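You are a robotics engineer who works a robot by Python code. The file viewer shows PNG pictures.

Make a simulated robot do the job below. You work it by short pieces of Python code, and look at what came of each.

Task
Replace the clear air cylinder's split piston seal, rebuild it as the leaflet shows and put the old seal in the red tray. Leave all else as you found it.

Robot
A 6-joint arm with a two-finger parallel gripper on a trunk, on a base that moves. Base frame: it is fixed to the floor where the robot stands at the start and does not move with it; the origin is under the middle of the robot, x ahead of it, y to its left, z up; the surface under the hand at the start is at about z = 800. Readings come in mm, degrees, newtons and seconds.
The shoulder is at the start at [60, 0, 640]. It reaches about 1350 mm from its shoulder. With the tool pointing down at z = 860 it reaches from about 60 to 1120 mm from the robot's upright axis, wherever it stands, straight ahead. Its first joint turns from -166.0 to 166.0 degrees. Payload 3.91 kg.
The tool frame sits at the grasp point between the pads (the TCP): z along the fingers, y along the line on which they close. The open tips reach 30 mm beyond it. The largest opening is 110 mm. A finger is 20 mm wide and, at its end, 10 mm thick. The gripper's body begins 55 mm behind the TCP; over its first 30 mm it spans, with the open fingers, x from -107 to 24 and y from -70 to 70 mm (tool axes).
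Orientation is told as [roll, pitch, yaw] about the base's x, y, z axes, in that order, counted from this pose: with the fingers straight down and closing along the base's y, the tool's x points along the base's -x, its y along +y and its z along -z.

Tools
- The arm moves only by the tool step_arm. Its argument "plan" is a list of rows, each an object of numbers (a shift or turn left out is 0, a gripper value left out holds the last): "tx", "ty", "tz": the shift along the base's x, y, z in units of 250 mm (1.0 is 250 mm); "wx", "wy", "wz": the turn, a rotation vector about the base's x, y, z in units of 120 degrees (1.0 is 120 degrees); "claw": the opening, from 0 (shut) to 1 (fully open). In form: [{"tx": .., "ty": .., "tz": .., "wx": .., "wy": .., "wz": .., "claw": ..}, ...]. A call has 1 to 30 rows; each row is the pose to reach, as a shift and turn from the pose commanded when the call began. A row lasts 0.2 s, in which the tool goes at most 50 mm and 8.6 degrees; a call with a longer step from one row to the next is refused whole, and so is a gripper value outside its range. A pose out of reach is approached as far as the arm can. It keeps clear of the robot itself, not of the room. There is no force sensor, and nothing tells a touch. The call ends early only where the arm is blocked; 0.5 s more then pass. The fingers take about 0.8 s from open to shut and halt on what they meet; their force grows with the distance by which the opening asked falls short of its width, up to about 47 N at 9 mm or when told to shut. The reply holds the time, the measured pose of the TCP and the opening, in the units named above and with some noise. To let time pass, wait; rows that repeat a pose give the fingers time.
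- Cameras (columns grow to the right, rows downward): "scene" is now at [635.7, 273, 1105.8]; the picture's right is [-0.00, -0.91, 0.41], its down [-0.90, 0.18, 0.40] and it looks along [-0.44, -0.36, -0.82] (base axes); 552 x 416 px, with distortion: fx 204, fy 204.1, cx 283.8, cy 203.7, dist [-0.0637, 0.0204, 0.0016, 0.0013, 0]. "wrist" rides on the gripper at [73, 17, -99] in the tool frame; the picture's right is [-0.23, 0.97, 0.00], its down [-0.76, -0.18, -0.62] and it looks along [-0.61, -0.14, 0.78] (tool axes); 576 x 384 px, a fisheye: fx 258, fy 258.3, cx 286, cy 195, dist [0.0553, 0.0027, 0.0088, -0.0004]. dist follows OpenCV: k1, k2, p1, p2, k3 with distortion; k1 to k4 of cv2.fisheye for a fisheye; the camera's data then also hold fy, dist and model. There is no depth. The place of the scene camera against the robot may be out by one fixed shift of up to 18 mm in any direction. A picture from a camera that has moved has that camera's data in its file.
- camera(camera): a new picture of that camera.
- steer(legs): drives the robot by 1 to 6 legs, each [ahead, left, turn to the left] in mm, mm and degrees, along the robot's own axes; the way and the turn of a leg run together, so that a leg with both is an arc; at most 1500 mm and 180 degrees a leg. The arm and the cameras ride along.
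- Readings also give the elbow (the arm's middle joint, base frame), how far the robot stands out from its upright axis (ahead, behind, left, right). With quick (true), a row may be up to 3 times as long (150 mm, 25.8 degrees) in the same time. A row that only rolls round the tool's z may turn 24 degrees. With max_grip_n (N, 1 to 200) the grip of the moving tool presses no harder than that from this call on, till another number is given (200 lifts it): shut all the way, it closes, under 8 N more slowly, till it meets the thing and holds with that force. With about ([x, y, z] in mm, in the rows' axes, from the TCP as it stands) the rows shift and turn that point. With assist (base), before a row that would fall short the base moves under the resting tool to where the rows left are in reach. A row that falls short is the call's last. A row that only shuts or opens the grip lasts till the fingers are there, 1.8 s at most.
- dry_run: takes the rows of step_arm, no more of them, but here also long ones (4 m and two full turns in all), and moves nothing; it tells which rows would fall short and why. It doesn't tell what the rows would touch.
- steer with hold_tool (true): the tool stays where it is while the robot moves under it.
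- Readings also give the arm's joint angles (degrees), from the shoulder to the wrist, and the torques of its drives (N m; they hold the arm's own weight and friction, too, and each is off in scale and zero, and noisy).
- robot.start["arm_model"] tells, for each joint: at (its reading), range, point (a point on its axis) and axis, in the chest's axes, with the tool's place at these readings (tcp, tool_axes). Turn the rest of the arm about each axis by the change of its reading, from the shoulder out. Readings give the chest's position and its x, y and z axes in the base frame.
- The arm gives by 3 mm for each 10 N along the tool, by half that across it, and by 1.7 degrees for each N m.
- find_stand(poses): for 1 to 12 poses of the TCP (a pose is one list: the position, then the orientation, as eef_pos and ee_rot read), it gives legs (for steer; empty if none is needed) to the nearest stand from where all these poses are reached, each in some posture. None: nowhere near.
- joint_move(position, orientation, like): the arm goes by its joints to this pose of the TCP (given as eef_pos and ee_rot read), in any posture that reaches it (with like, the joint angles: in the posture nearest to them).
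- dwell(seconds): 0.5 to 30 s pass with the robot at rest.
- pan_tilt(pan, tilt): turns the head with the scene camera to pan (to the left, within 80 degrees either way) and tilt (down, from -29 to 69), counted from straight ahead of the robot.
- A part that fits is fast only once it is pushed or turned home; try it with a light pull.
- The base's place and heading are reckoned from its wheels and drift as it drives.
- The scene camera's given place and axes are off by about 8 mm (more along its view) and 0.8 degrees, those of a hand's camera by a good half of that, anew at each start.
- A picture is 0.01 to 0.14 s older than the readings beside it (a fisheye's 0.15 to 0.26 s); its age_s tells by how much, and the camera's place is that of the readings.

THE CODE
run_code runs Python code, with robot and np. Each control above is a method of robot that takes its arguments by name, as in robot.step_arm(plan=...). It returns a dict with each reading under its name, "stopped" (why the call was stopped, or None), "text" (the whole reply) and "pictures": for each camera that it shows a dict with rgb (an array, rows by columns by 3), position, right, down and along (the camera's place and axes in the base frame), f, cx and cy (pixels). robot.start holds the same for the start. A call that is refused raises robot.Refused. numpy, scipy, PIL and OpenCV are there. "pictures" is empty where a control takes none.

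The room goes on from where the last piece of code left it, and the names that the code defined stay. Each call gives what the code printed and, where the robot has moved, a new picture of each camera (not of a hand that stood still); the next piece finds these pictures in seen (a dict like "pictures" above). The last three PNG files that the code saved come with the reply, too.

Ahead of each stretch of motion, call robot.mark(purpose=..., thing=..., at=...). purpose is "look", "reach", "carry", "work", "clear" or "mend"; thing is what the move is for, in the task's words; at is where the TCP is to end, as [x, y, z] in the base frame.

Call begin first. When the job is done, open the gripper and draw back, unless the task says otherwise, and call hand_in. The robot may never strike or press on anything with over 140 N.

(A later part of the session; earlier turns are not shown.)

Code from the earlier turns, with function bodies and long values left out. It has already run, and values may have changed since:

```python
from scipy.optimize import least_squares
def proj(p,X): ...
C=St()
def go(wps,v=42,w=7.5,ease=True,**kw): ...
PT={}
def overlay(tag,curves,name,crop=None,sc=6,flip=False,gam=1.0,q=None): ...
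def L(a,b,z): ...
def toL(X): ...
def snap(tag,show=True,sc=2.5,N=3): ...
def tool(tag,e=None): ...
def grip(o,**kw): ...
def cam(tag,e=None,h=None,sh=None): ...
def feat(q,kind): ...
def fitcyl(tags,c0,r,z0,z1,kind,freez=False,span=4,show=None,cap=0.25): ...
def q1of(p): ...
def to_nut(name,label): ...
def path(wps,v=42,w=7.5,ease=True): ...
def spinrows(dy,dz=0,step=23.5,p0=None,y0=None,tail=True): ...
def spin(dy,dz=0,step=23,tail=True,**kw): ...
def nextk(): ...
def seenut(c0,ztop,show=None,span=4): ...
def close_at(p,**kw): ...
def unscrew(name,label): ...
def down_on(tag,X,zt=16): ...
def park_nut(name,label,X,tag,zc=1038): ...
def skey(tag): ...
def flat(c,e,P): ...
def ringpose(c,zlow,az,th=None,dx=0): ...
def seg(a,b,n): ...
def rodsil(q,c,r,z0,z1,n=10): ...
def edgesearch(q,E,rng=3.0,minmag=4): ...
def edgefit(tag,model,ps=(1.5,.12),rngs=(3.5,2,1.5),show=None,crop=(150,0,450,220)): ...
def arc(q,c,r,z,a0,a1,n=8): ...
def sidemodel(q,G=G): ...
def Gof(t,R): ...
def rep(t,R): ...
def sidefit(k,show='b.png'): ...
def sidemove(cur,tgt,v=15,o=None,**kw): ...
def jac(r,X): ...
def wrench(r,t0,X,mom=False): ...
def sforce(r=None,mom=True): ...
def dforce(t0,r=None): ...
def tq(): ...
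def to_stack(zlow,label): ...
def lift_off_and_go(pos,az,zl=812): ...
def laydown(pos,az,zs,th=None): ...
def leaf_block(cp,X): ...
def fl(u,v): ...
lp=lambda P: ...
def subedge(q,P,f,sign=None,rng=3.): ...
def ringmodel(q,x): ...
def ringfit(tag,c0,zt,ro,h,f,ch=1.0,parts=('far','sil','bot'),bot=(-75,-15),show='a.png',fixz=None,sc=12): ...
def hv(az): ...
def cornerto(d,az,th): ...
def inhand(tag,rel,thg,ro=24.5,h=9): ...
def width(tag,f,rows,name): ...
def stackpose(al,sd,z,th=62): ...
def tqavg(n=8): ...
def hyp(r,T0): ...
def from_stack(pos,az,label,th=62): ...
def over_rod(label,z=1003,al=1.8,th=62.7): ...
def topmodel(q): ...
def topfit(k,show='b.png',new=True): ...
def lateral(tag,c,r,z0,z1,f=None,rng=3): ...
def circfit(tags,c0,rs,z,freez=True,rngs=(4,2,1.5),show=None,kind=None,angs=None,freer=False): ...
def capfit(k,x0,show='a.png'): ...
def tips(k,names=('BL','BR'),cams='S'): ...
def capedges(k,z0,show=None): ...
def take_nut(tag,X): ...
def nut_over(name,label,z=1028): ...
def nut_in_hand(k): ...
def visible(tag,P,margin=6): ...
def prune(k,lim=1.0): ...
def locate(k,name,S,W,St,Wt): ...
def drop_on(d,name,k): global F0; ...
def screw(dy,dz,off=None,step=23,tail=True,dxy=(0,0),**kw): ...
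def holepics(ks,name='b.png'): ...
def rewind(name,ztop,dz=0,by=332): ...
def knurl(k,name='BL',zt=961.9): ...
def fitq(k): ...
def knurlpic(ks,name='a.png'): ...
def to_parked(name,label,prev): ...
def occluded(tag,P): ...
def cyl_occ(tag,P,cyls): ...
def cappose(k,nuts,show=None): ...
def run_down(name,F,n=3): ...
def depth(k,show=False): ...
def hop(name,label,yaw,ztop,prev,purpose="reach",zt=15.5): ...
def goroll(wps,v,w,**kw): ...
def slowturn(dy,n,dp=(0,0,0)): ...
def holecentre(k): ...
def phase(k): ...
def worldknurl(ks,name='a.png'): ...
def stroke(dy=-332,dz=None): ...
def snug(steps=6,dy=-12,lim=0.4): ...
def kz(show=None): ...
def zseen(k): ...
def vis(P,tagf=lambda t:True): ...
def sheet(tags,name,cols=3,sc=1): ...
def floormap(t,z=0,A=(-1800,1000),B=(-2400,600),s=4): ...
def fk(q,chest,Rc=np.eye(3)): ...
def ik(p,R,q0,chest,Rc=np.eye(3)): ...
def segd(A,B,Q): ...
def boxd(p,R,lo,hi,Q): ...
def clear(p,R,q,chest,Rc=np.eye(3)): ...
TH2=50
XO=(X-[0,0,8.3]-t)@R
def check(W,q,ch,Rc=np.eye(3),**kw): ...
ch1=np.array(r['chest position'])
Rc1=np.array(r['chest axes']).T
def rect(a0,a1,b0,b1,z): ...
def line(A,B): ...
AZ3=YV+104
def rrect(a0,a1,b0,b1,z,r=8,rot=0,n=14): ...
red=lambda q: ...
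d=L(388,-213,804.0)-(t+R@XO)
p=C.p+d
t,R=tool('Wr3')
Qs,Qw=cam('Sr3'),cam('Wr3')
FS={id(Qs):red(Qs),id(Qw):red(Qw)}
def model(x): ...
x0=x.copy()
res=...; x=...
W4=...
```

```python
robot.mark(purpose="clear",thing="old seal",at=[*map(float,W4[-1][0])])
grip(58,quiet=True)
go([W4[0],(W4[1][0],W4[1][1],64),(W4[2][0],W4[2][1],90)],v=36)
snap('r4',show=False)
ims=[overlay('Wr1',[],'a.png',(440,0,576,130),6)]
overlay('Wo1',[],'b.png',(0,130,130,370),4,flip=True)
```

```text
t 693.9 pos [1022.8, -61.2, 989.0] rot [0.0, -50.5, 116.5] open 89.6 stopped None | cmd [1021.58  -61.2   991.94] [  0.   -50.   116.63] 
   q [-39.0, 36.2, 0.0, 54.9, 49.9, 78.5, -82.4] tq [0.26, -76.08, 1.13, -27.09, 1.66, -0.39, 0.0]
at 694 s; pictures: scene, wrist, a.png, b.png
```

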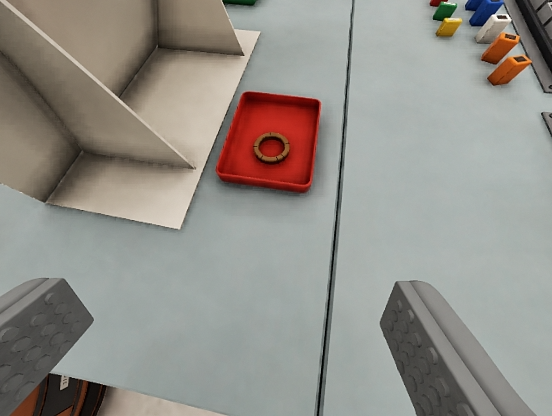

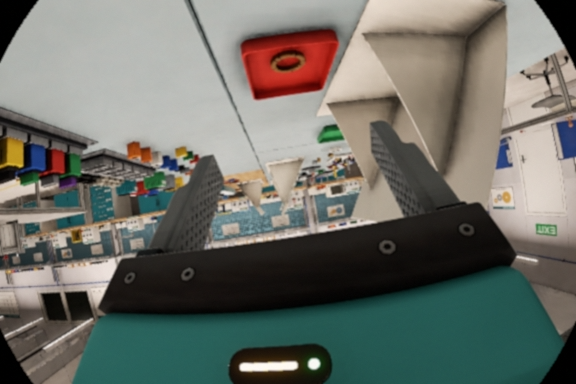

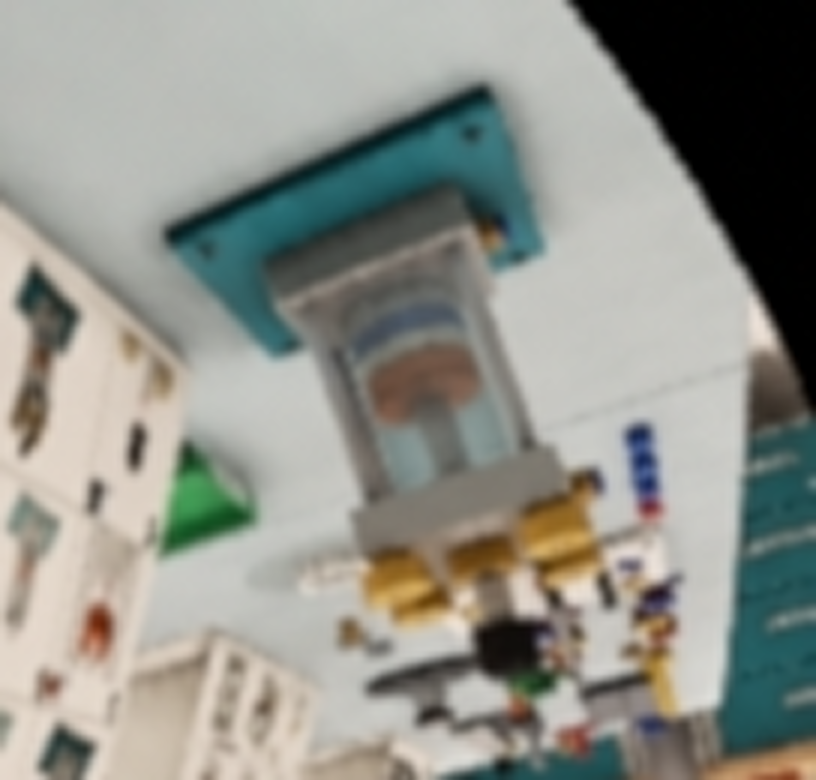

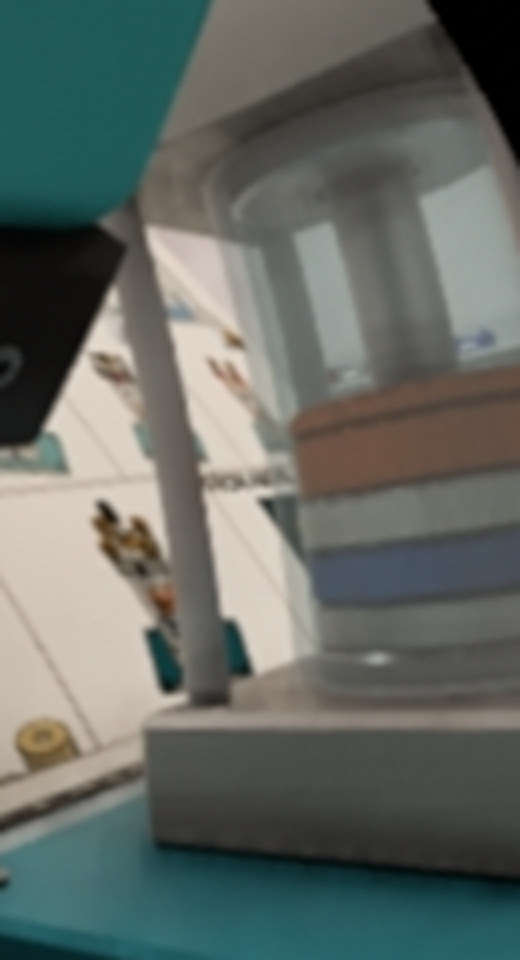

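Request:
hand_in()

```text
Handed in.
```

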